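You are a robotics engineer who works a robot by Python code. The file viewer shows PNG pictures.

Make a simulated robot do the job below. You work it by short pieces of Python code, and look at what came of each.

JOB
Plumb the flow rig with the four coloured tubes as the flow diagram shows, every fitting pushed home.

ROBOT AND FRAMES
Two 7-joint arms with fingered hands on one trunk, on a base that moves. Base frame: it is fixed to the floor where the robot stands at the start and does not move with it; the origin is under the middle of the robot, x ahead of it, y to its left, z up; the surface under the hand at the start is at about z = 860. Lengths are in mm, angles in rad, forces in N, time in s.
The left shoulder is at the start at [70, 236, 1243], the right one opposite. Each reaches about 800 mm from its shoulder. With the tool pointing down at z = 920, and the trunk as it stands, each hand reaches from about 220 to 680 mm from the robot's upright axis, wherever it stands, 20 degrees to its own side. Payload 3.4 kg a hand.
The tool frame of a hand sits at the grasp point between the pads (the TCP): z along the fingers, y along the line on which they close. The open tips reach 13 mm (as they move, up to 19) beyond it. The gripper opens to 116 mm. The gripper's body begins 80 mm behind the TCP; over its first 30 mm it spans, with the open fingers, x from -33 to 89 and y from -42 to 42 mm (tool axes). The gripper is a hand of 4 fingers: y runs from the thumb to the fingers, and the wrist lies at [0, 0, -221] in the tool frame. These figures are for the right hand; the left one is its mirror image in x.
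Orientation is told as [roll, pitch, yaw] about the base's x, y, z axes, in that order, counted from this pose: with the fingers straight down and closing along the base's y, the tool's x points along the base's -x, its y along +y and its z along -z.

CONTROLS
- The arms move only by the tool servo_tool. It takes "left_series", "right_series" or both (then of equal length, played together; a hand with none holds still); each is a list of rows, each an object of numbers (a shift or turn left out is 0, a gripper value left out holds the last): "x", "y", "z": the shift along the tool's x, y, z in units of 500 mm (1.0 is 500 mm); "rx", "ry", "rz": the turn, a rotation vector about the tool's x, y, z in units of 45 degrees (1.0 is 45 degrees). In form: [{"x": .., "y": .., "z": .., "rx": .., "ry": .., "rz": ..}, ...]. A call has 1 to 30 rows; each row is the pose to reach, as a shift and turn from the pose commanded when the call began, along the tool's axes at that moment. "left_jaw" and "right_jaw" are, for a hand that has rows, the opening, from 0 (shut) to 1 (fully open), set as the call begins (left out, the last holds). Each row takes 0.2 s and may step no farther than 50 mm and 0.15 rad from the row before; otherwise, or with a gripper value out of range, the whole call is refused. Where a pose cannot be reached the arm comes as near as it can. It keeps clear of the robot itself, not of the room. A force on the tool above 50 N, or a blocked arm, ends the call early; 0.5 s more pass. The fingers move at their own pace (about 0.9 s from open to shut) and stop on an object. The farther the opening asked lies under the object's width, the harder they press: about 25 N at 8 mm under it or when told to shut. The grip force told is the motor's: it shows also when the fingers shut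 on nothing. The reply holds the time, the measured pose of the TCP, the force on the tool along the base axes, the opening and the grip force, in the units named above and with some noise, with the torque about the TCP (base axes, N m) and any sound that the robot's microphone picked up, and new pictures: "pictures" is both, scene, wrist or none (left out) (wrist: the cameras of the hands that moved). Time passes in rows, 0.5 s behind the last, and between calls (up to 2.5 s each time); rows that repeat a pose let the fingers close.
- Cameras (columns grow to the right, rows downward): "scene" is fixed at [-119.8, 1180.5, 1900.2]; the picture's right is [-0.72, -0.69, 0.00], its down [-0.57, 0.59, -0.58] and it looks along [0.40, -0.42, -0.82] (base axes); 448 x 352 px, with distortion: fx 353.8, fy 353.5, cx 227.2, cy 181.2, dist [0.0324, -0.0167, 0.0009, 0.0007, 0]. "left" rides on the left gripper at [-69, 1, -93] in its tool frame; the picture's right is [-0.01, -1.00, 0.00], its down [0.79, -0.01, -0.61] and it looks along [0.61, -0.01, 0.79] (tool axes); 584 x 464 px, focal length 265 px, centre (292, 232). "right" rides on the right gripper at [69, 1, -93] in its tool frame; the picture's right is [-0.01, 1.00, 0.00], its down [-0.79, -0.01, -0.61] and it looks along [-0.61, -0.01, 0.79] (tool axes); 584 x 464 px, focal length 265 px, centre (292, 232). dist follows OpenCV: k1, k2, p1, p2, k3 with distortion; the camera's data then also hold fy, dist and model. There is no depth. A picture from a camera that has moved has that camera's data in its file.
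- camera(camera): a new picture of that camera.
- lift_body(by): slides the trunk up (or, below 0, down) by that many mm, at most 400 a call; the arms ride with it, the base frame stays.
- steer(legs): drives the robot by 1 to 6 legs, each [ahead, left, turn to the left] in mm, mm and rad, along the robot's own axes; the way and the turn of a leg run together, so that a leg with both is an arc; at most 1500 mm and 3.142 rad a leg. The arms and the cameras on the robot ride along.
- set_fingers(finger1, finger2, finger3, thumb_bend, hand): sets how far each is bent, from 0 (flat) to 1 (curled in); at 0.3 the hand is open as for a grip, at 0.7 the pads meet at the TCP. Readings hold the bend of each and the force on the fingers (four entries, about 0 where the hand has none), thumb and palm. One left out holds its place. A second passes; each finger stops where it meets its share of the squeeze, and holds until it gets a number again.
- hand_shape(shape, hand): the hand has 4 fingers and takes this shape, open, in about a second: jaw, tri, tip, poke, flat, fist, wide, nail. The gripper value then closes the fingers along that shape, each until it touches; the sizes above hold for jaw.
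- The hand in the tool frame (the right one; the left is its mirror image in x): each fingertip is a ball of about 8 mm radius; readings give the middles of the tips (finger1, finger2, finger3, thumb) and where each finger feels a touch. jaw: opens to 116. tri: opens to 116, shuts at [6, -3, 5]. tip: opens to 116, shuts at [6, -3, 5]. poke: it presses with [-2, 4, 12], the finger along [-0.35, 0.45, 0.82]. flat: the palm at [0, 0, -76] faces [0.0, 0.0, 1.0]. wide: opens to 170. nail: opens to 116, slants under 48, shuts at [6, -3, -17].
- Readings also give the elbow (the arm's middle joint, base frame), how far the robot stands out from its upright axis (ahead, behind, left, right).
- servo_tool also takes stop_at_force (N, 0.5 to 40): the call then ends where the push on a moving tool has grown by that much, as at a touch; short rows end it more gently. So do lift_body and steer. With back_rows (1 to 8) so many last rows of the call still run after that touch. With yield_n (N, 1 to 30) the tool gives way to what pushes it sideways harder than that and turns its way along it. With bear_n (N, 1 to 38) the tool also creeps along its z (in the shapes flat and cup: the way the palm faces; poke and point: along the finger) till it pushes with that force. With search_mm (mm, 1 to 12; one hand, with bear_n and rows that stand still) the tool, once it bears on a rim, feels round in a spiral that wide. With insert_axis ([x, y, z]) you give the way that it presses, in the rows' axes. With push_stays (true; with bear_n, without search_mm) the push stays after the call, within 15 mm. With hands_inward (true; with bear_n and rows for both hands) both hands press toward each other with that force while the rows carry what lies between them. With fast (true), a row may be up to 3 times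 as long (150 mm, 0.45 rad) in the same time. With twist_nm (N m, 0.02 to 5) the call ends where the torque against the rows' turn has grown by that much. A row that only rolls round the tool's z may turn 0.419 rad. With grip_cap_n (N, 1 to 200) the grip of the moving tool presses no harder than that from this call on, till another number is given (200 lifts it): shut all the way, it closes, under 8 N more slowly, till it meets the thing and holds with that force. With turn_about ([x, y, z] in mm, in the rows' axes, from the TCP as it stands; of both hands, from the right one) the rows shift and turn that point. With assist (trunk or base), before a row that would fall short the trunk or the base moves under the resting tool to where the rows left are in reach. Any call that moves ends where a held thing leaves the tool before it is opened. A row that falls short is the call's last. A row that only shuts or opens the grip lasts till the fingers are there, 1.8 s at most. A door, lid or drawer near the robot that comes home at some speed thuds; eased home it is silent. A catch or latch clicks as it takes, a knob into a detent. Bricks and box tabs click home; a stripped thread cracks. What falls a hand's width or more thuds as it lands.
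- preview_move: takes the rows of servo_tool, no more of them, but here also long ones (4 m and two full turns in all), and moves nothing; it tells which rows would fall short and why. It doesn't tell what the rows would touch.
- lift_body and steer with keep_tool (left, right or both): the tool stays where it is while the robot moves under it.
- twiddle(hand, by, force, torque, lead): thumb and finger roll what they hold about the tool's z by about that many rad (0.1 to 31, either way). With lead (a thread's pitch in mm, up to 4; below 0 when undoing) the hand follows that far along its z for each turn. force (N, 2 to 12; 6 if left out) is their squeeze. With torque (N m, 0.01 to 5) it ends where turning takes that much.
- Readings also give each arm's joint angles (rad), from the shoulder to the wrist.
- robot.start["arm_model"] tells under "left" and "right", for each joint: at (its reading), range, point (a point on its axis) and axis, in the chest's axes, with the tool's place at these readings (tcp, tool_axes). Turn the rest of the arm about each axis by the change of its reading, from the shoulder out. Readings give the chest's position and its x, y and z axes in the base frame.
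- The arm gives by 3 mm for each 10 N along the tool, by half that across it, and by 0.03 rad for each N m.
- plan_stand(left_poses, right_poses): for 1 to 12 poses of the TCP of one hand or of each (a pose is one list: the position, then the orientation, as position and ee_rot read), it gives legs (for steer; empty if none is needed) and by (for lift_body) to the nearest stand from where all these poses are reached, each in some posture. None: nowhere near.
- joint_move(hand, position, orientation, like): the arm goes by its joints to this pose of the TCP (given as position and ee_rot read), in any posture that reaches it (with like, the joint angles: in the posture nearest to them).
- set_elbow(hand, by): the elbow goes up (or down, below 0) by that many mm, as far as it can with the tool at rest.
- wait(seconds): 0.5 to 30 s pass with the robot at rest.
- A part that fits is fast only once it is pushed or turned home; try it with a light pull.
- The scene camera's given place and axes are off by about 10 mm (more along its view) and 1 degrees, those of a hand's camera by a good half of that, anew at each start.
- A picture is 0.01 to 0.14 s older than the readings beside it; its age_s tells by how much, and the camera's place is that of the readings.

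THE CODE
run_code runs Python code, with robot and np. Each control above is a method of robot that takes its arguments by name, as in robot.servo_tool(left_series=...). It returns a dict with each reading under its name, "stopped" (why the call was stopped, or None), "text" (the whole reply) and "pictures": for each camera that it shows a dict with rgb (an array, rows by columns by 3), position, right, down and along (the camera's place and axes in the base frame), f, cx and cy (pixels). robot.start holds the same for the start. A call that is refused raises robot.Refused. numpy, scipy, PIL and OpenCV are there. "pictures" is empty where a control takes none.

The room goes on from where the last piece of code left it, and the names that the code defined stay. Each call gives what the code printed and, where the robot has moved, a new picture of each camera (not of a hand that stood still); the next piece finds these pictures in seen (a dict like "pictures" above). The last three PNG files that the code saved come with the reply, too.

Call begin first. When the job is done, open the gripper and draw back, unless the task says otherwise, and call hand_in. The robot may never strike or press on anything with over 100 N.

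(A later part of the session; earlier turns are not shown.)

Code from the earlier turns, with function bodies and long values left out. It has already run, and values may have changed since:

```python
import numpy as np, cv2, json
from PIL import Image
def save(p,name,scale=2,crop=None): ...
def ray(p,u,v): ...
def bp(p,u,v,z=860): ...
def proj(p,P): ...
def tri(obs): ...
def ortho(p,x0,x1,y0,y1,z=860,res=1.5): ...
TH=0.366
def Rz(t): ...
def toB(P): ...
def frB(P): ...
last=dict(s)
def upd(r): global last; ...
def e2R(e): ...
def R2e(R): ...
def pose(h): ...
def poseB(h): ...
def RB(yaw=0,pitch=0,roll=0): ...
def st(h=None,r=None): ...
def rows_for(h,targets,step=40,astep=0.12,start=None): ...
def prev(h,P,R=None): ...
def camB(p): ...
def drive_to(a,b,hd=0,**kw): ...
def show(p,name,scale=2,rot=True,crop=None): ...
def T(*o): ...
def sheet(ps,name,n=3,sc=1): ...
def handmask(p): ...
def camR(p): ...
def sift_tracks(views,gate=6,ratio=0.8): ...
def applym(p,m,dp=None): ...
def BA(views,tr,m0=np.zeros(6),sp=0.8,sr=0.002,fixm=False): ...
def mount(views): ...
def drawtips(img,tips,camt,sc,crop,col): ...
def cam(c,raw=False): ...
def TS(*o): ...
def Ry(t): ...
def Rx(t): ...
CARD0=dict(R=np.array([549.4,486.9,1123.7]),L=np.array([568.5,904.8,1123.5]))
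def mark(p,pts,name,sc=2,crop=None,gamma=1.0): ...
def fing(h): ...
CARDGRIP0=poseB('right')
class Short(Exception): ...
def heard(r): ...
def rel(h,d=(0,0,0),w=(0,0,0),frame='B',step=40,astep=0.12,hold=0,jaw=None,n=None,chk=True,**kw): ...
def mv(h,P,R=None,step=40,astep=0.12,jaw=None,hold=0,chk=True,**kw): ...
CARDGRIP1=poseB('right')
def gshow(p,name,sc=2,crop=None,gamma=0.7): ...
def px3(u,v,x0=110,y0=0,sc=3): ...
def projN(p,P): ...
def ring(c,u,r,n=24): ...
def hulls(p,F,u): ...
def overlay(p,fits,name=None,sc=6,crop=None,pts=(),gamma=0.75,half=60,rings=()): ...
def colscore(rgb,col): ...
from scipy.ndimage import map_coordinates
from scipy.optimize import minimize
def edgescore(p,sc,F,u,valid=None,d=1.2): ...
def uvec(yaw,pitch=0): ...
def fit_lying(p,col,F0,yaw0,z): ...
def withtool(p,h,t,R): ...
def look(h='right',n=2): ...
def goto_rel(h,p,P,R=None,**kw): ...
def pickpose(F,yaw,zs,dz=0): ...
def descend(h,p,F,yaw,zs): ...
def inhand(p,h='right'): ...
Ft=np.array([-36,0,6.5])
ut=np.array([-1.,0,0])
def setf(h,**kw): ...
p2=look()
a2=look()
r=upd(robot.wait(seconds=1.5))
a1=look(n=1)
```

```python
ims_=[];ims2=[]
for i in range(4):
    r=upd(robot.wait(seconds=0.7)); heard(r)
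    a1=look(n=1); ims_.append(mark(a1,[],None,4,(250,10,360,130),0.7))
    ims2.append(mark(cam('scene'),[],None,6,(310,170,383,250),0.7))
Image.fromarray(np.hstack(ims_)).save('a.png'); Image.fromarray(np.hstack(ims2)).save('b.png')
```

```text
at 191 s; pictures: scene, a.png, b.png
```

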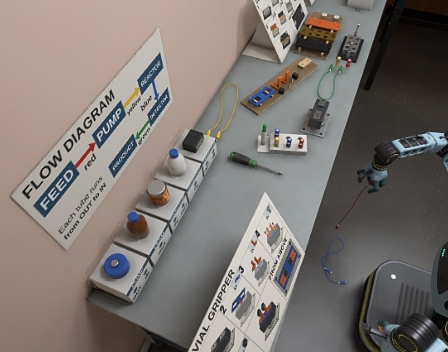

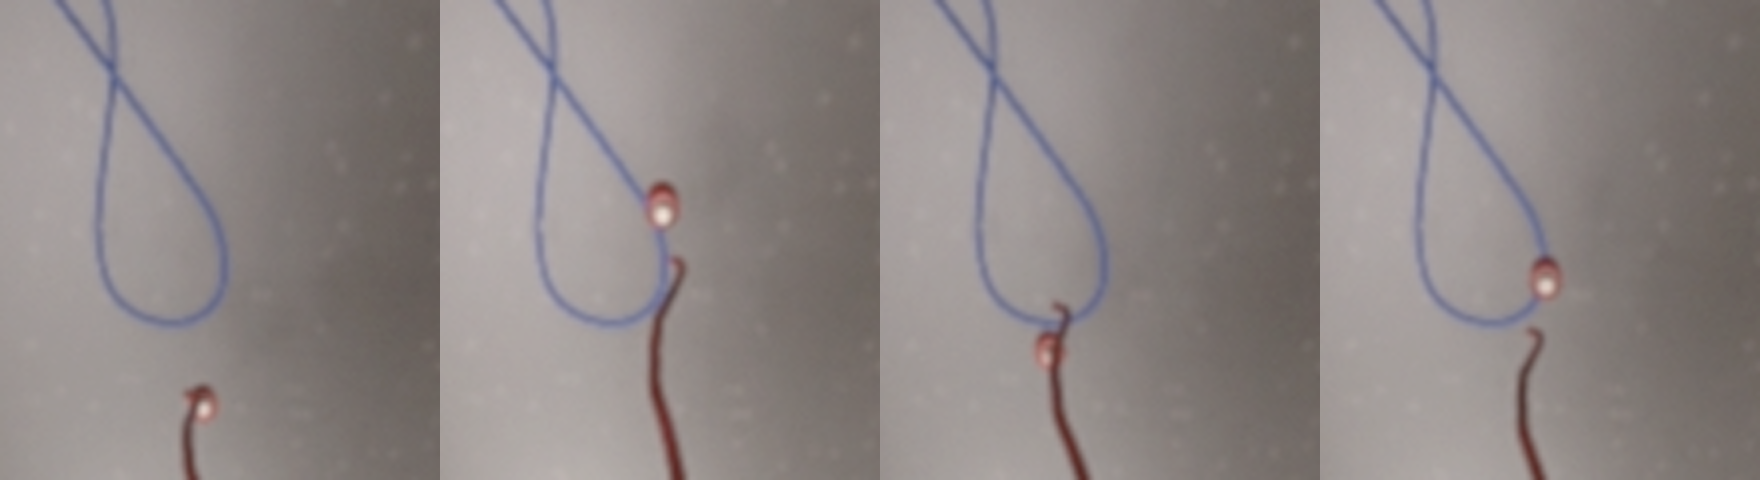

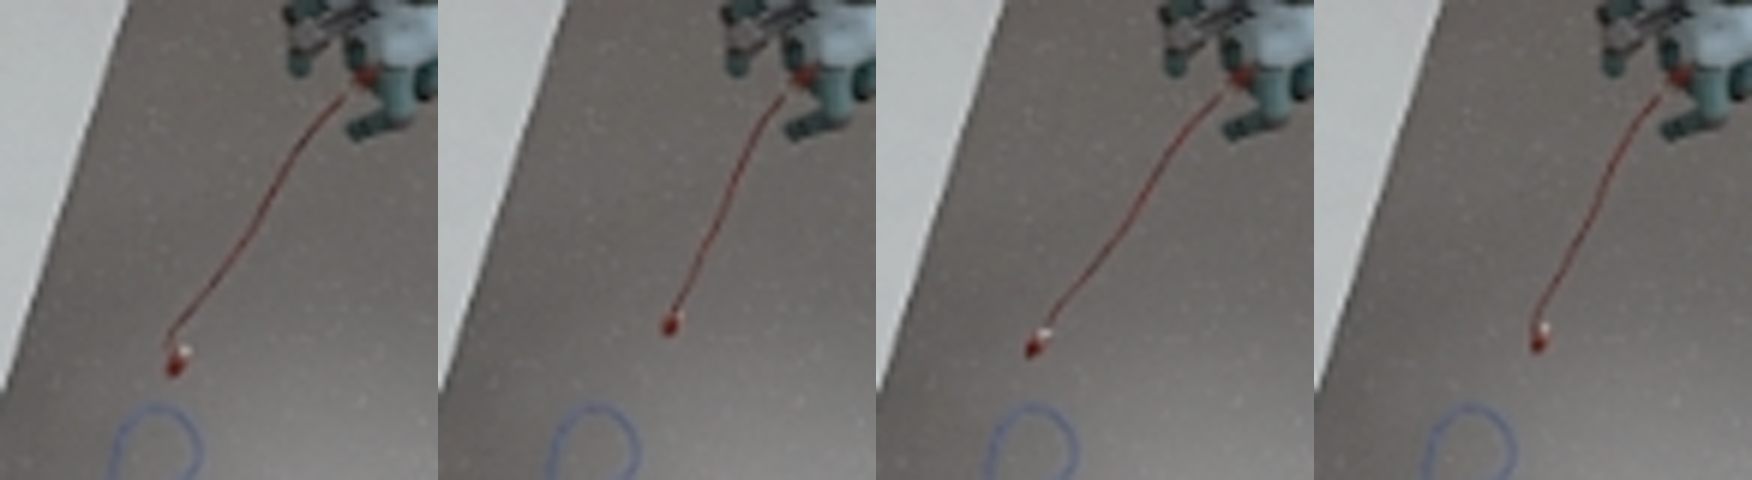

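```python
mv('right',[-20,60,700],RB(yaw=-0.8),step=12,astep=0.06); st('right')
for by in (400,235):
    r=upd(robot.lift_body(by=by)); heard(r); print(r['stopped'])
st(); fing('right'); print(last['trunk travel left (down, up)'])
def to6(P,R): return [float(x) for x in frB(P)]+[float(x) for x in R2e(Rz(TH)@R)]
print(robot.plan_stand(right_poses=[to6([645,924,908],RB(0)),to6([620,980,908],RB(0)),to6([645,980,908],RB(0))])['text'])
```

```text
right B [-19.7  59.3 699.8] rpy [ -0.1   0.4 -46.1] F [ 0.   0.  -0.7] w 44.2 g 6.6 elb [-272.9  -50.4  798.9] q [1.562, 1.841, -1.051, 2.267, 1.925, -1.958, -0.271]
base [-293.1  455.9] -0.005 chest z 783.8 t 199.3 stopped None
None
None
left B [  -9.3  826.1 1443. ] rpy [ 0.1  0.1 -0.1] F [0.1 0.1 0. ] w 115.9 g 0.1 elb [-267.2  937.4 1535.1] q [0.545, 2.032, 0.094, 2.028, -0.871, 1.939, -1.089]
right B [ -18.3   59.2 1333.3] rpy [  0.1   0.3 -46. ] F [ 0.7  0.4 -1. ] w 44.2 g 6.0 elb [-275.   -47.5 1429.3] q [1.583, 1.843, -1.065, 2.271, 1.925, -1.96, -0.271]
base [-293.1  455.9] -0.005 chest z 1417.1 t 209.1 stopped None
tips [[19.1, 28.6, 3.8], [-19.1, 12.6, 4.6], [-19.5, -10.4, 3.0], [19.5, -30.6, 3.7]] ff [0.0, 6.4, 6.6, 0.0, 0.1, 0.0] bend [0.55, 0.67, 0.69, 0.55] T [0.0, 0.01, -0.01]
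[-925.0, 15.0]
legs: [[375.0, 450.0, 0.0], [0.0, 0.0, 0.524]]
by: -200.0
at 210 s; pictures: scene, right, left
```

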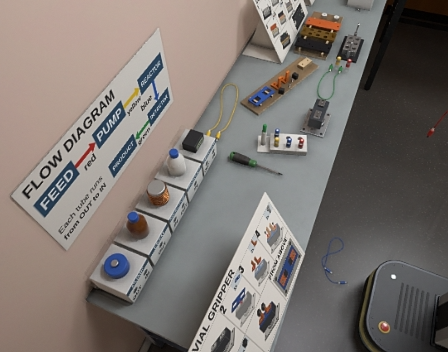

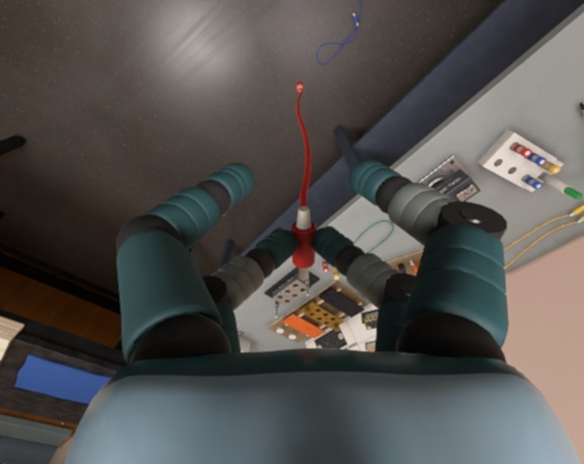

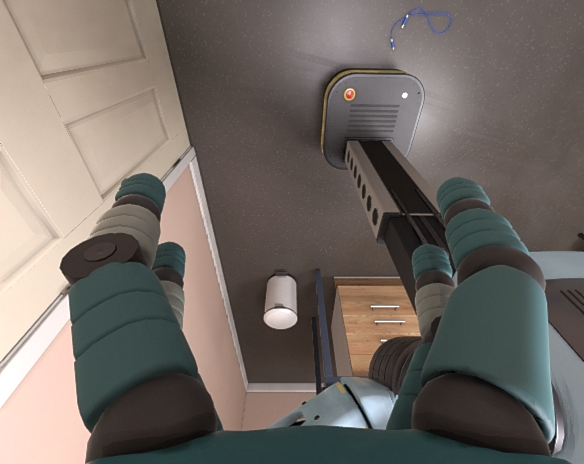

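```python
a1=look(n=1); Sc=cam('scene')
def blob(p,col,near,rad=25,th=0.15):
    sc=colscore(p['rgb'],col); sc=cv2.GaussianBlur(sc,(0,0),1.5)
    yy,xx=np.mgrid[:sc.shape[0],:sc.shape[1]]; sc=sc*(((xx-near[0])**2+(yy-near[1])**2)<rad**2)
    i=np.unravel_index(sc.argmax(),sc.shape); return i[1]+.5,i[0]+.5
print(tri([(a1,*blob(a1,'red',(300,80),22)),(Sc,*blob(Sc,'red',(432,131),25))]))
Pc,Rcarry=[0,20,1420],RB(yaw=-0.3,pitch=-0.6)
print(prev('right',Pc,Rcarry))
mv('right',Pc,Rcarry,step=10,astep=0.05); st('right'); fing('right')
```

```text
(array([ -8.1,  51.9, 959.4]), [6.3, 6.3])
every row is in reach
right fingertips at the last pose, as now bent (base frame): [[-23.0, 47.0, 1407.0], [9.0, 33.0, 1429.0], [10.0, 10.0, 1429.0], [-19.0, -12.0, 1407.0]]
right B [  -1.7   22.2 1420.4] rpy [ -0.2 -34.6 -17.2] F [ 0.4  0.1 -0.6] w 44.2 g 6.6 elb [-361.1  -18.4 1436.8] q [1.62, 2.161, -0.805, 2.393, 1.829, -1.62, -0.983]
base [-293.1  455.9] -0.005 chest z 1421.4 t 213.7 stopped None
tips [[19.1, 28.6, 3.8], [-19.1, 12.6, 4.6], [-19.5, -10.4, 3.0], [19.5, -30.6, 3.7]] ff [0.0, 6.3, 6.4, 0.0, 0.1, 0.1] bend [0.55, 0.67, 0.69, 0.55] T [-0.03, -0.02, -0.03]
at 214 s; pictures: scene, right
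```

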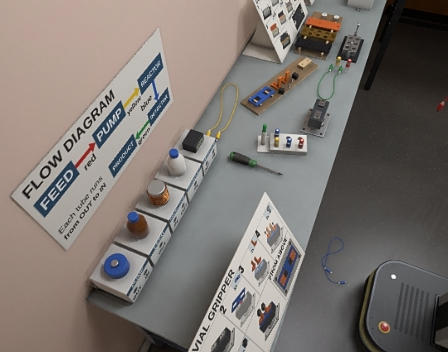

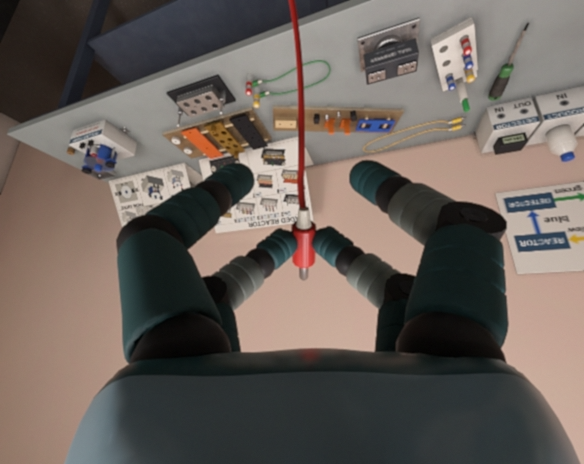

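```python
mv('right',[-63,-14,1420],RB(yaw=-0.55,pitch=-0.6),step=10,astep=0.05)
print(prev('left',[-30,716,1400],RB(yaw=0)))
mv('left',[-30,716,1400],RB(yaw=0)); st(); print(last['stands out'])
```

```text
every row is in reach
left fingertips at the last pose, as now bent (base frame): [[-289.0, 726.0, 1395.0], [-325.0, 712.0, 1395.0], [-277.0, 589.0, 1396.0], [-242.0, 602.0, 1396.0]]
left B [ -28.5  713.6 1401.5] rpy [0.3 0.1 0. ] F [-0.1  0.   0.2] w 115.9 g 0.1 elb [-274.2  898.3 1598.2] q [0.398, 2.264, 0.271, 2.32, -0.621, 1.587, -0.864]
right B [ -62.4  -17.5 1420.8] rpy [  0.1 -34.5 -31.1] F [ 0.1 -0.3 -0.4] w 44.2 g 6.3 elb [-410.1   14.5 1419.1] q [1.679, 2.372, -0.782, 2.421, 1.838, -1.696, -0.949]
base [-293.1  455.9] -0.005 chest z 1417.9 t 217.9 stopped None
[363.0, 263.0, 517.0, 522.0]
at 218 s; pictures: scene, right, left
```

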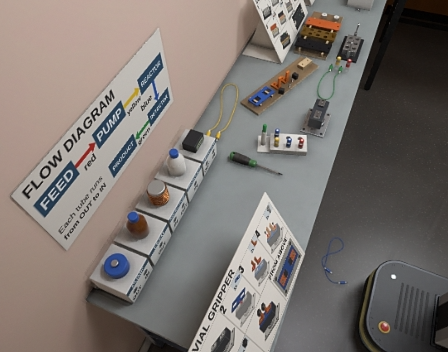

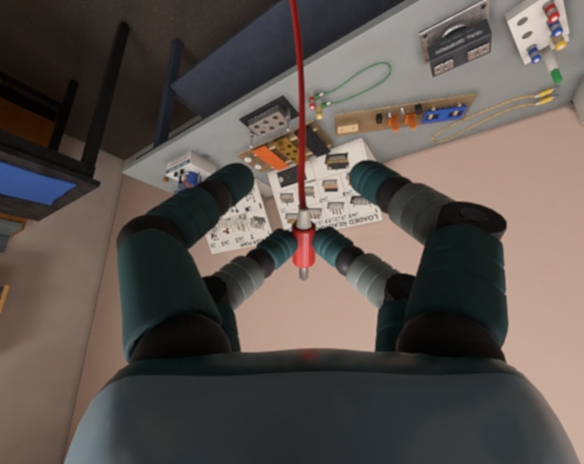

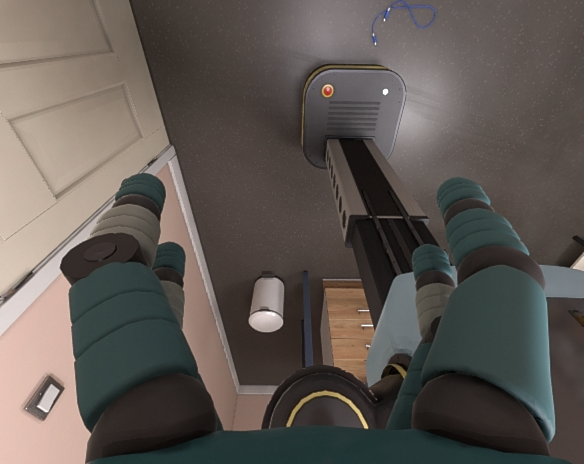

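```python
def drv(a,b,hd,**kw):
    r=drive_to(a,b,hd,**kw); heard(r)
    x,y,t=last['robot x, y, heading']; q=toB([x,y,0])
    print('base',q[:2],round(np.degrees(t-TH),1),r['stopped'])
    if r['stopped'] or np.hypot(q[0]-a,q[1]-b)>35: raise Short('drive')
    return r
HD=np.radians(30)
drv(-293,720,HD); drv(-220,870,HD); st(); fing('right')
```

```text
base [-295.   724.8] 30.2 None
base [-224.   864.3] 30.4 None
left B [-122.9 1221.6 1402.1] rpy [ 0.2  0.1 30.5] F [-0.6  0.2 -0.9] w 115.9 g 0.0 elb [-425.4 1256.3 1595. ] q [0.4, 2.26, 0.269, 2.321, -0.621, 1.585, -0.864]
right B [ 219.4  574.9 1421.5] rpy [ -0.1 -34.5  -0.6] F [-0.4 -0.4  0. ] w 44.2 g 6.4 elb [ -98.5  427.7 1416.1] q [1.679, 2.372, -0.782, 2.421, 1.838, -1.696, -0.949]
base [-224.   864.3] 0.531 chest z 1418.3 t 224.3 stopped None
tips [[19.1, 28.6, 3.8], [-19.1, 12.6, 4.6], [-19.5, -10.4, 3.0], [19.5, -30.6, 3.7]] ff [0.0, 6.2, 6.5, 0.1, 0.0, 0.1] bend [0.55, 0.67, 0.69, 0.55] T [0.02, -0.01, 0.0]
at 225 s; pictures: scene, right, left
```

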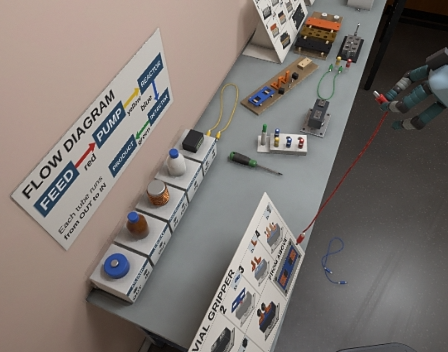

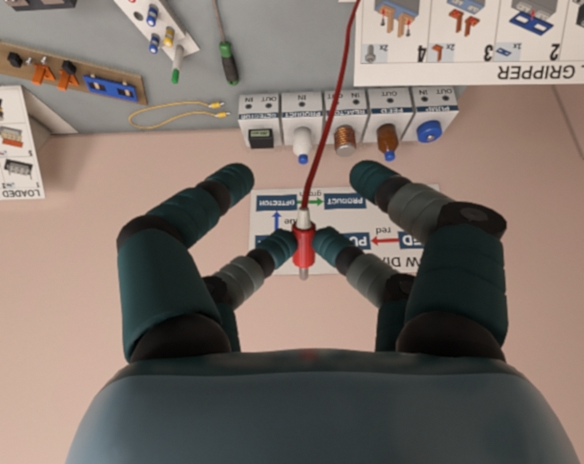

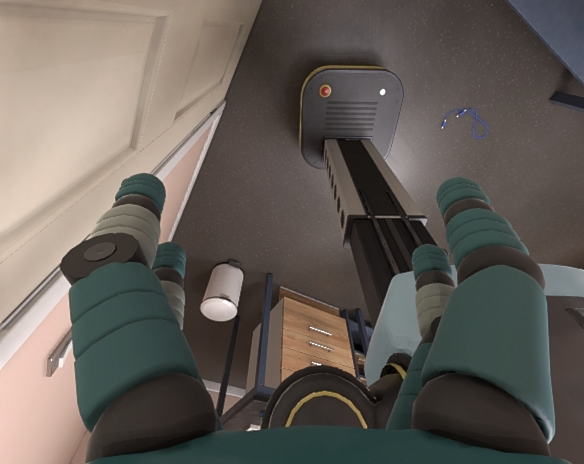

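```python
def swing(col,n=6,h='right'):
    out=[]
    for i in range(n):
        p=cam('scene'); out.append(p['rgb'].astype(np.float32))
    return out
r=upd(robot.wait(seconds=25)); heard(r); fing('right')
fr=swing('red',6)
im=np.array(fr); sc=np.array([colscore(f,'red') for f in fr]); idx=sc.argmax(0)
comp=np.take_along_axis(im,idx[None,...,None],0)[0].astype(np.uint8)
Image.fromarray(cv2.resize(comp[60:300,230:448],None,fx=4,fy=4,interpolation=cv2.INTER_CUBIC)).save('a.png')
```

```text
tips [[19.1, 28.6, 3.8], [-19.1, 12.6, 4.6], [-19.5, -10.4, 3.0], [19.5, -30.6, 3.7]] ff [0.1, 6.1, 6.3, 0.1, 0.0, 0.0] bend [0.55, 0.67, 0.69, 0.55] T [0.03, -0.02, 0.01]
at 256 s; pictures: scene, a.png
```

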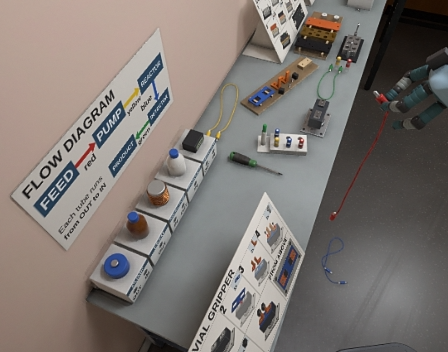

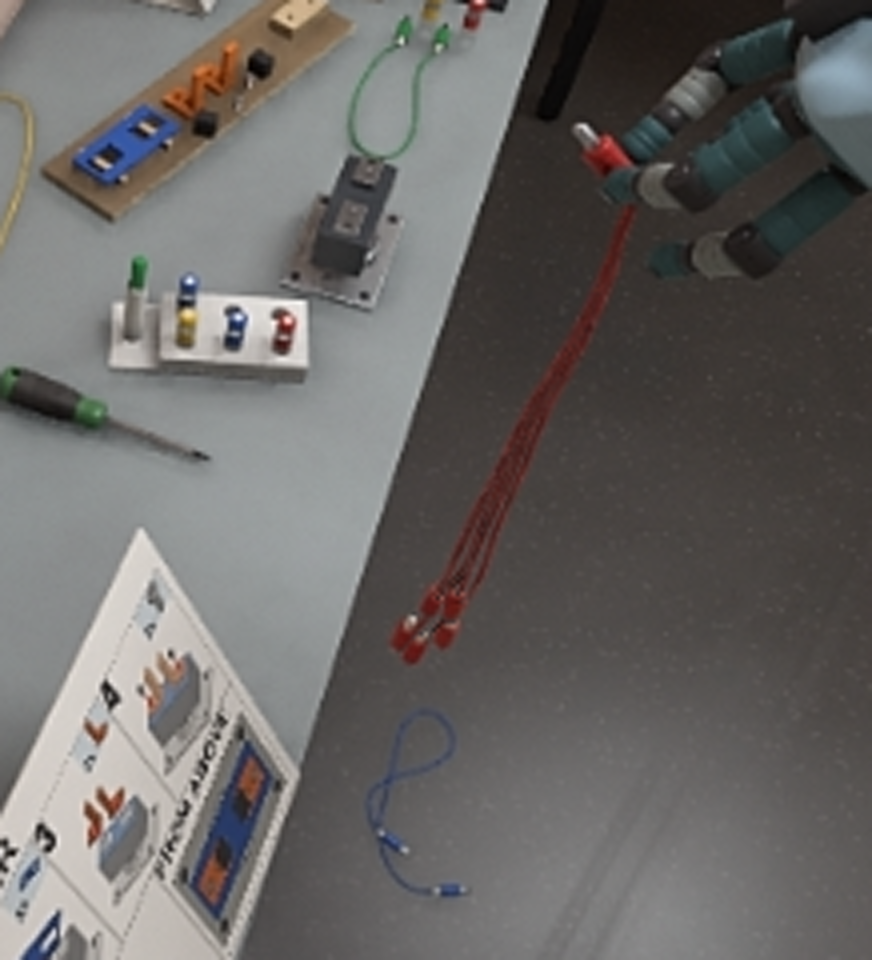

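```python
drv(75,868,HD,stop_at_force=10); st(); fing('right')
for P in ([530,580,1270],[600,780,1050],[620,924,915],[645,980,908]):
    print(P,prev('right',P,RB(0)).split('\n')[0:3])
```

```text
base [ 77.7 870.8] 30.3 None
left B [ 179.9 1229.1 1400.1] rpy [ 0.   0.  30.1] F [ 0.5  0.1 -0.3] w 115.9 g 0.1 elb [-120.8 1267.1 1592.9] q [0.4, 2.26, 0.269, 2.321, -0.621, 1.585, -0.864]
right B [ 518.2  580.7 1421. ] rpy [ -0.1 -34.4  -0.8] F [ 0.3 -1.2  0. ] w 44.2 g 5.9 elb [ 200.2  431.2 1418.3] q [1.679, 2.372, -0.782, 2.421, 1.838, -1.696, -0.949]
base [ 77.7 870.8] 0.528 chest z 1418.5 t 266.3 stopped None
tips [[19.1, 28.6, 3.8], [-19.1, 12.6, 4.6], [-19.5, -10.4, 3.0], [19.5, -30.6, 3.7]] ff [0.0, 6.2, 6.3, 0.0, 0.0, 0.1] bend [0.55, 0.67, 0.69, 0.55] T [-0.02, 0.01, -0.04]
[530, 580, 1270] ['every row is in reach', 'right fingertips at the last pose, as now bent (base frame): [[259.0, 753.0, 1266.0], [300.0, 751.0, 1266.0], [308.0, 730.0, 1267.0], [280.0, 698.0, 1266.0]]']
[600, 780, 1050] ['right hand would fall short: row 1, 2, 3 (row 1: joint 4 at its end (1 is at the shoulder); short by 20.0 mm and 0.017 rad; another posture of the arm reaches the last pose; with assist the robot looks for a place from which the rows are in reach)', 'right fingertips at the last pose, as now bent (base frame): [[253.0, 965.0, 1046.0], [294.0, 963.0, 1046.0], [302.0, 942.0, 1047.0], [274.0, 910.0, 1046.0]]']
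[620, 924, 915] ['right hand would fall short: row 1, 2, 3, 4, 5, 6, 7 (row 1: joint 4 at its end (1 is at the shoulder); short by 40.0 mm and 0.035 rad; another posture of the arm reaches the last pose; with assist the robot looks for a place from which the rows are in reach)', 'right fingertips at the last pose, as now bent (base frame): [[220.0, 1106.0, 911.0], [262.0, 1105.0, 911.0], [270.0, 1083.0, 912.0], [241.0, 1051.0, 911.0]]']
[645, 980, 908] ['right hand would fall short: row 1, 2, 3, 4, 5, 6, 7 (row 1: joint 4 at its end (1 is at the shoulder); short by 45.0 mm and 0.035 rad; another posture of the arm reaches the last pose; with assist the robot looks for a place from which the rows are in reach)', 'right fingertips at the last pose, as now bent (base frame): [[224.0, 1168.0, 904.0], [265.0, 1166.0, 904.0], [273.0, 1145.0, 905.0], [245.0, 1112.0, 904.0]]']
at 267 s; pictures: scene, right, left
```

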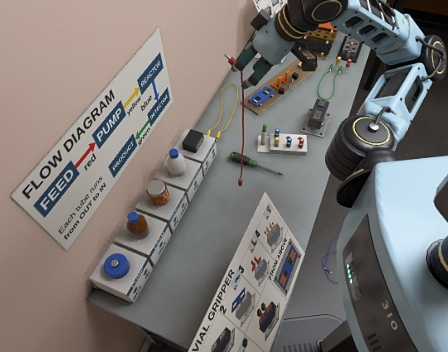

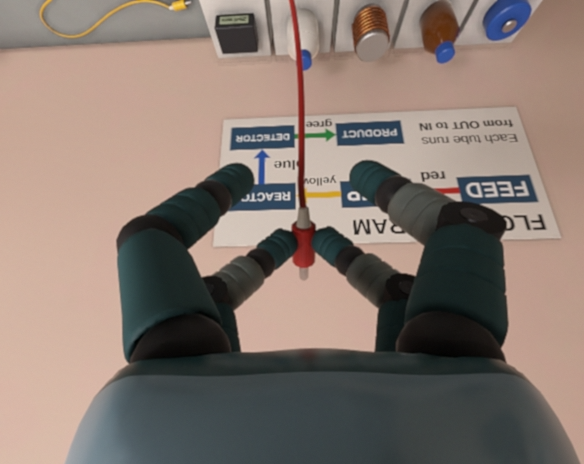

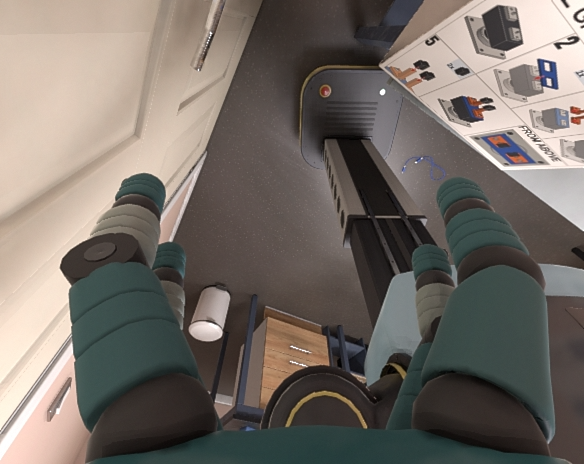

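```python
dC=CARDGRIP1[0]-CARDGRIP0[0]; CARD={k:v+dC for k,v in CARD0.items()}; print(CARD)
def segd(A,B,C,D):
    t=np.linspace(0,1,40)[:,None]; X=A+(B-A)*t; Y=C+(D-C)*t
    return np.linalg.norm(X[:,None]-Y[None],axis=2).min()
def clear(h='right'):
    p,R=poseB(h); wr=p-R[:,2]*221; el=toB(last[h+'_elbow'])
    ch=np.array(last['chest position']); ax=np.array(last['chest axes'])
    sh=toB(ch+ax[0]*68+ax[1]*(236 if h=='left' else -236))
    print('card clearance upper/fore/hand/cam',[round(segd(a,b,CARD['R'],CARD['L'])) for a,b in ((sh,el),(el,wr),(wr,p),(p+R@[69 if h=='right' else -69,0,-93],wr))],'reach',round(np.linalg.norm(wr-sh)))
mv('right',[555,600,1310],RB(0),step=8,astep=0.04); st('right'); clear()
r=upd(robot.wait(seconds=4))
mv('right',[555,603,1258],RB(0),step=5); a1=look(n=1)
mv('right',[570,680,1200],RB(0),step=8); st('right'); clear(); a2=look(n=1)
sheet([a1,a2],'a.png',2,1.5)
```

```text
{'R': array([ 416.3,  666.7, 1125.2]), 'L': array([ 435.4, 1084.6, 1125. ])}
right B [ 554.6  601.3 1309.6] rpy [-0.1 -0.1  0. ] F [-0.5  0.2 -0.7] w 44.2 g 5.4 elb [ 308.2  436.9 1463.4] q [1.3, 2.028, -0.998, 2.126, 1.845, -1.78, -0.885]
base [ 77.7 870.8] 0.528 chest z 1419.4 t 271.3 stopped None
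card clearance upper/fore/hand/cam [335, 400, 240, 293] reach 333
right B [ 570.2  681.4 1197.8] rpy [ 0.1  0.2 -0.1] F [0.4 0.  0. ] w 44.2 g 6.0 elb [ 366.4  451.9 1443.3] q [1.15, 1.806, -1.194, 2.204, 1.63, -1.484, -0.63]
base [ 77.7 870.8] 0.528 chest z 1419.7 t 281.9 stopped None
card clearance upper/fore/hand/cam [329, 320, 169, 186] reach 315
at 283 s; pictures: scene, right, a.png
```

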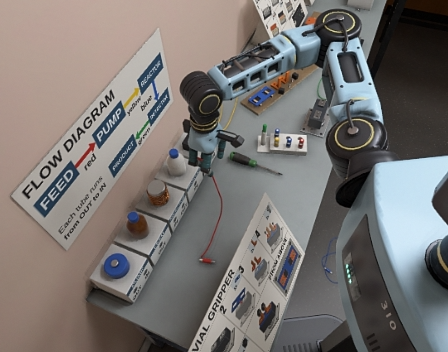

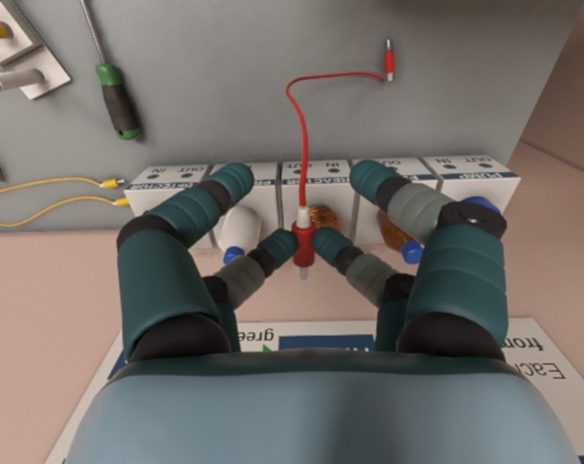

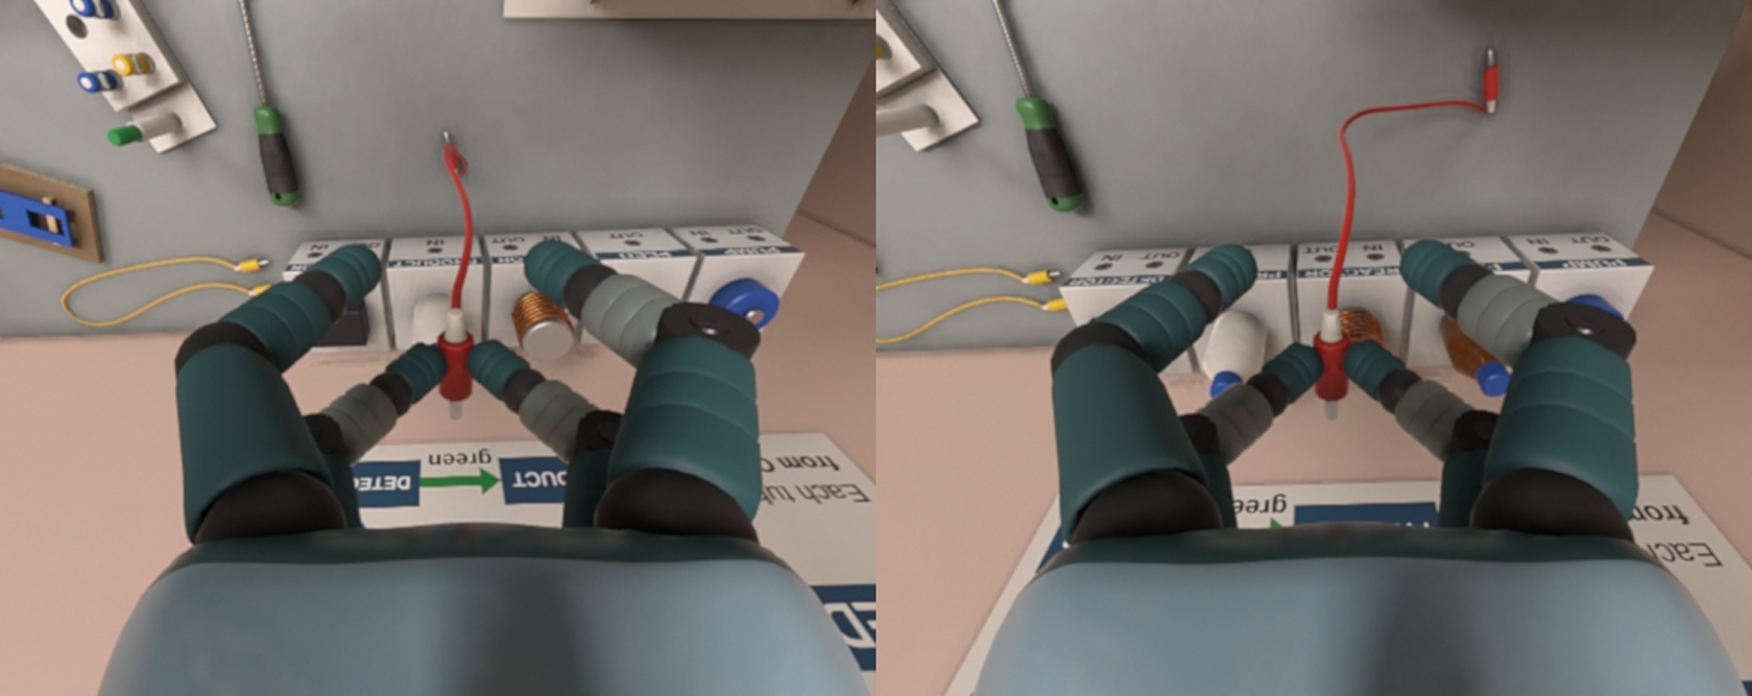

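```python
PORT=dict(detin=[683.6,445.1,903],detout=[682.8,500.6,903],prod=[680.8,592.5,903],rout=[679.8,684.5,903],rin=[679.2,739.5,903],feed=[678.2,831.3,903],pin=[677.4,924,903],pout=[676.9,979.3,903])
PORT={k:np.array(v) for k,v in PORT.items()}
YF=0.011
print(prev('right',[610,924,930],RB(YF)))
mv('right',[600,800,1080],RB(YF),step=12); st('right'); clear()
mv('right',[605,900,990],RB(YF),step=12); st('right'); clear()
G1=look(); gshow(G1,'a.png',2)
```

```text
every row is in reach
right fingertips at the last pose, as now bent (base frame): [[213.0, 1100.0, 927.0], [254.0, 1099.0, 927.0], [263.0, 1078.0, 928.0], [235.0, 1045.0, 927.0]]
right B [ 601.2  799.  1080.8] rpy [-0.3  0.   0.9] F [-0.6 -0.5  0. ] w 44.2 g 5.7 elb [ 465.6  533.7 1372.3] q [1.086, 1.278, -1.384, 1.946, 1.333, -1.367, -0.379]
base [ 77.7 870.8] 0.528 chest z 1417.6 t 286.5 stopped None
card clearance upper/fore/hand/cam [274, 242, 179, 120] reach 375
right B [604.6 901.9 991.1] rpy [ 0.3 -0.2  0.5] F [-0.5  0.6 -0.4] w 44.2 g 5.7 elb [ 503.4  628.6 1310.4] q [0.998, 0.848, -1.44, 1.588, 1.178, -1.272, -0.279]
base [ 77.7 870.8] 0.528 chest z 1417.6 t 290.0 stopped None
card clearance upper/fore/hand/cam [208, 190, 177, 116] reach 448
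at 290 s; pictures: scene, right, a.png
```

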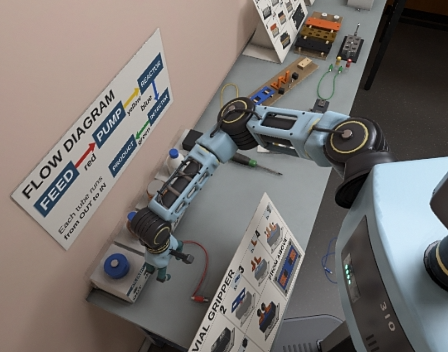

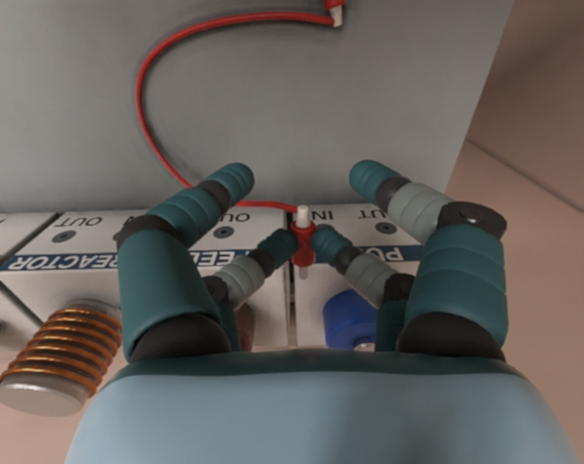

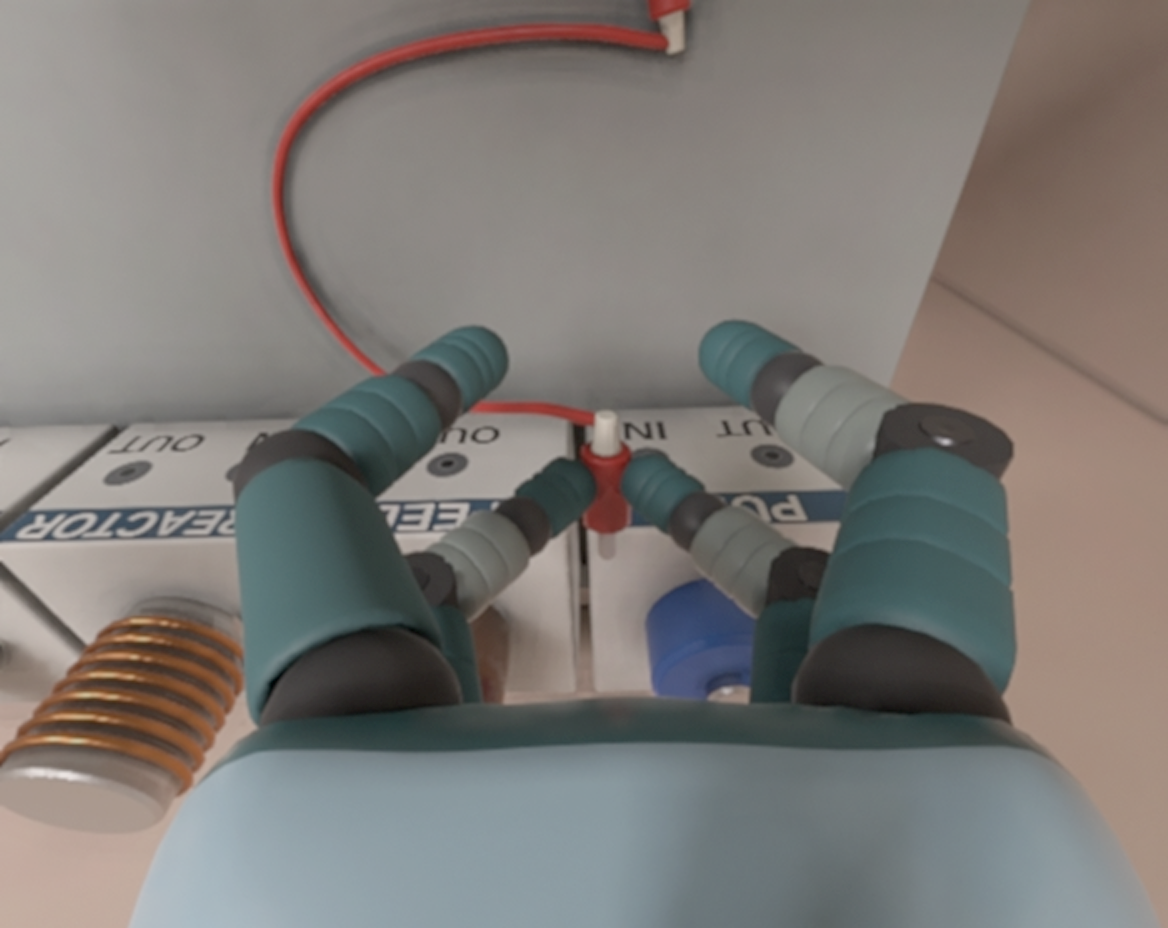

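```python
mv('right',[598,924,935],RB(YF),step=10,hold=2); st('right'); clear(); G2=look()
mv('right',[602,924,909],RB(YF),step=10,hold=2); st('right'); clear(); G3=look(); fing('right')
crop=(250,185,360,320)
Image.fromarray(np.hstack([overlay(inhand(q),[(Ft,ut)],None,6,crop=crop) for q in (p2,G2,G3)])).save('a.png')
gshow(G3,'b.png',2)
```

```text
right B [600.3 921.  935.7] rpy [-0.2 -0.3  0.5] F [ 0.2 -0.3 -0.3] w 44.2 g 0.0 elb [ 493.8  662.9 1280.5] q [0.929, 0.696, -1.47, 1.393, 1.119, -1.185, -0.291]
base [ 77.7 870.8] 0.528 chest z 1417.6 t 292.0 stopped None
card clearance upper/fore/hand/cam [174, 156, 171, 136] reach 481
right B [601.5 923.8 908.7] rpy [0.1 0.3 0.9] F [1.1 0.6 0.2] w 44.2 g 0.1 elb [ 489.   676.7 1272.3] q [0.895, 0.634, -1.471, 1.267, 1.126, -1.131, -0.354]
base [ 77.7 870.8] 0.528 chest z 1417.6 t 293.4 stopped None
card clearance upper/fore/hand/cam [164, 144, 175, 151] reach 500
tips [[19.1, 28.6, 3.8], [-19.3, 6.8, 1.4], [-18.8, -5.4, 0.5], [19.5, -30.6, 3.7]] ff [0.0, 0.1, 0.0, 0.1, 0.1, 0.0] bend [0.55, 0.71, 0.72, 0.55] T [0.02, 0.02, -0.03]
at 293 s; pictures: scene, right, a.png, b.png
```

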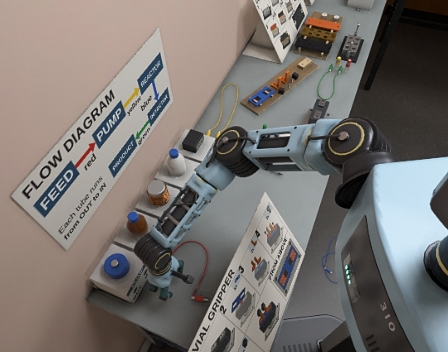

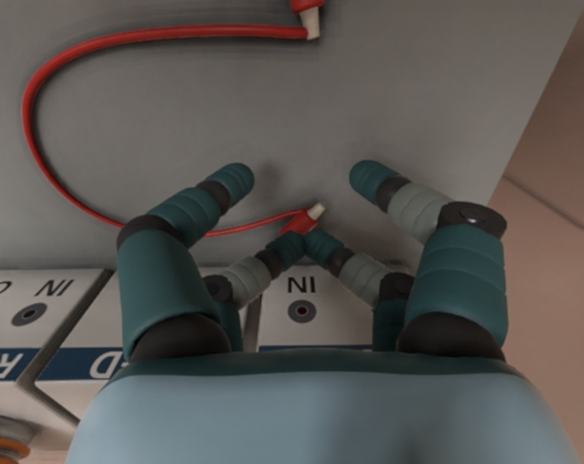

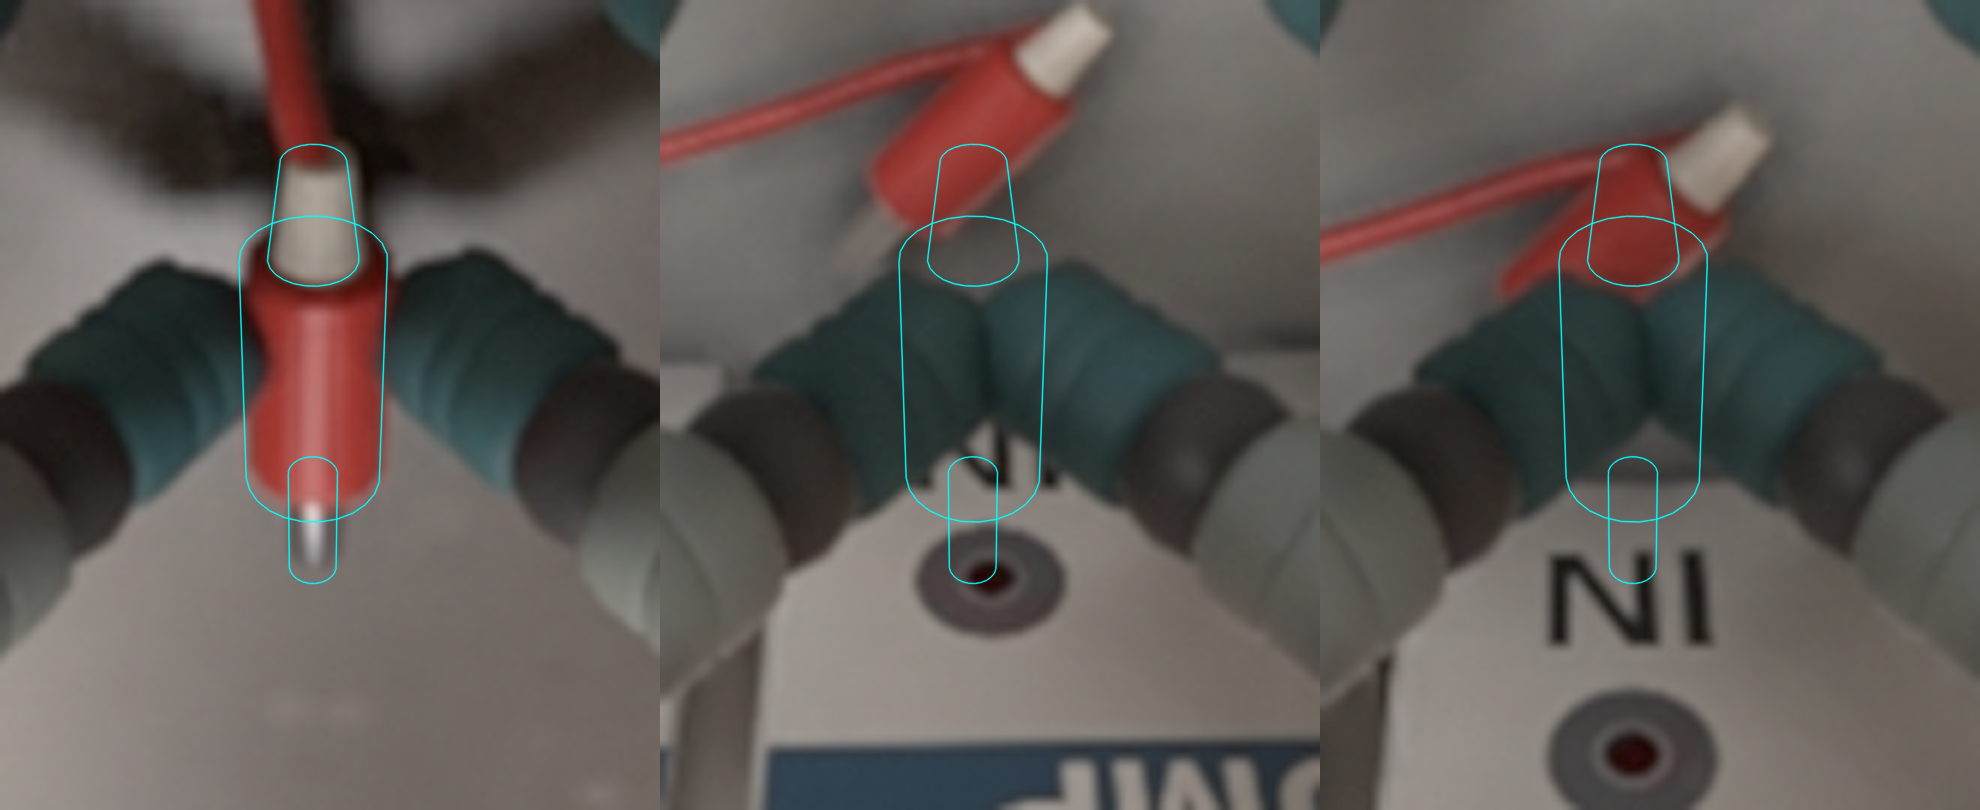

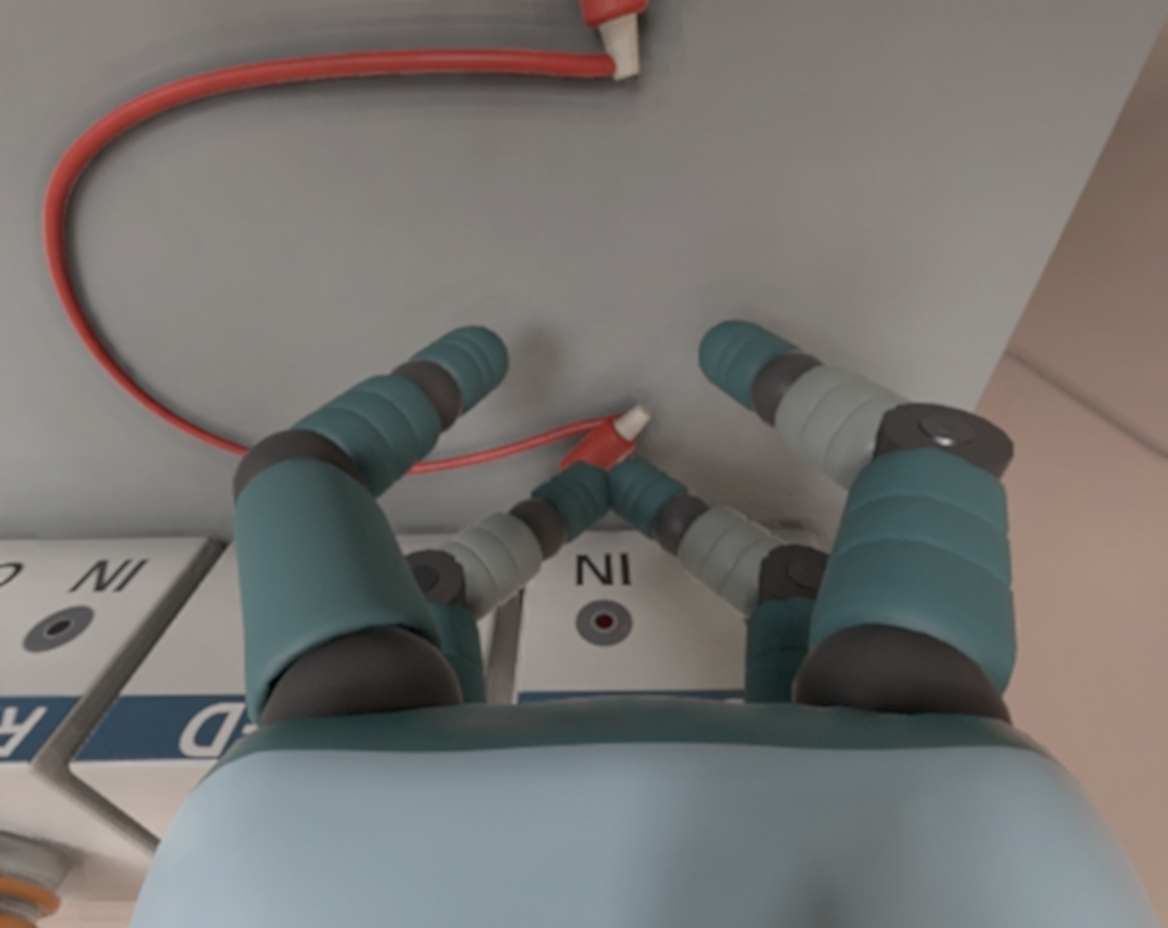

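```python
NF=uvec(YF)
def fit_port(p,P0,r0=7.5,fitr=False,mask=None):
    g=cv2.cvtColor(p['rgb'],cv2.COLOR_RGB2GRAY).astype(np.float32); g=np.log(g+10)
    eb=np.array([-NF[1],NF[0],0]);ez=np.array([0,0,1.]); t=np.linspace(0,2*np.pi,60,endpoint=False)
    D=np.cos(t)[:,None]*eb+np.sin(t)[:,None]*ez
    if mask is not None: D=D[mask(np.cos(t),np.sin(t))]
    def f(x,im,d):
        c=P0+eb*x[0]+ez*x[1]; r=x[2] if fitr else r0
        a=projN(p,c+D*(r-d))-.5;b=projN(p,c+D*(r+d))-.5
        return (map_coordinates(im,[a[:,1],a[:,0]],order=1)-map_coordinates(im,[b[:,1],b[:,0]],order=1)).mean()
    x=np.array([0,0,r0])
    for sg,d in ((2,2.5),(0.7,1.0)):
        im=cv2.GaussianBlur(g,(0,0),sg)
        res=minimize(f,x,args=(im,d),method='Nelder-Mead',options=dict(initial_simplex=np.vstack([x,x+np.diag([1.5,1.5,.4])]),xatol=.02,fatol=1e-5)); x=res.x
    return P0+eb*x[0]+ez*x[1],x[2],-res.fun
obs={}
for n,ps in dict(pin=[G2,G3],rin=[G3],feed=[G1],pout=[G1],rout=[G1]).items():
    for p in ps:
        c,r_,sco=fit_port(p,PORT[n],fitr=True); print(n,c,round(r_,2),round(sco,2)); obs.setdefault(n,[]).append((p,*projN(p,c)))
print(tri(obs['pin']))
rel('right',jaw=0.4,hold=1)
mv('right',[590,900,1000],RB(YF),step=15,hold=1); H1=look(); gshow(H1,'a.png',2)
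mv('right',[570,900,1000],RB(-1.2),step=15,hold=1); H2=look(); gshow(H2,'b.png',2); st('right'); clear()
```

```text
pin [677.4 924.1 904.6] 9.11 0.61
pin [677.4 924.9 904.3] 9.24 0.65
rin [679.2 742.2 904.6] 9.1 0.61
feed [678.2 834.  904.1] 8.94 0.47
pout [676.9 981.8 903.3] 9.1 0.42
rout [679.8 687.9 904.7] 8.94 0.37
(array([679.7, 924.6, 902.6]), [0.4, 0.4])
right B [568.4 900.1 997.9] rpy [ -0.   -0.1 -68.5] F [-0.4  0.1 -0.6] w 47.2 g 0.0 elb [ 487.9  614.3 1295.8] q [0.874, 0.874, -1.319, 1.74, 1.087, -1.358, 1.014]
base [ 77.7 870.8] 0.528 chest z 1418.0 t 299.0 stopped None
card clearance upper/fore/hand/cam [192, 168, 141, 118] reach 418
at 299 s; pictures: scene, right, a.png, b.png
```

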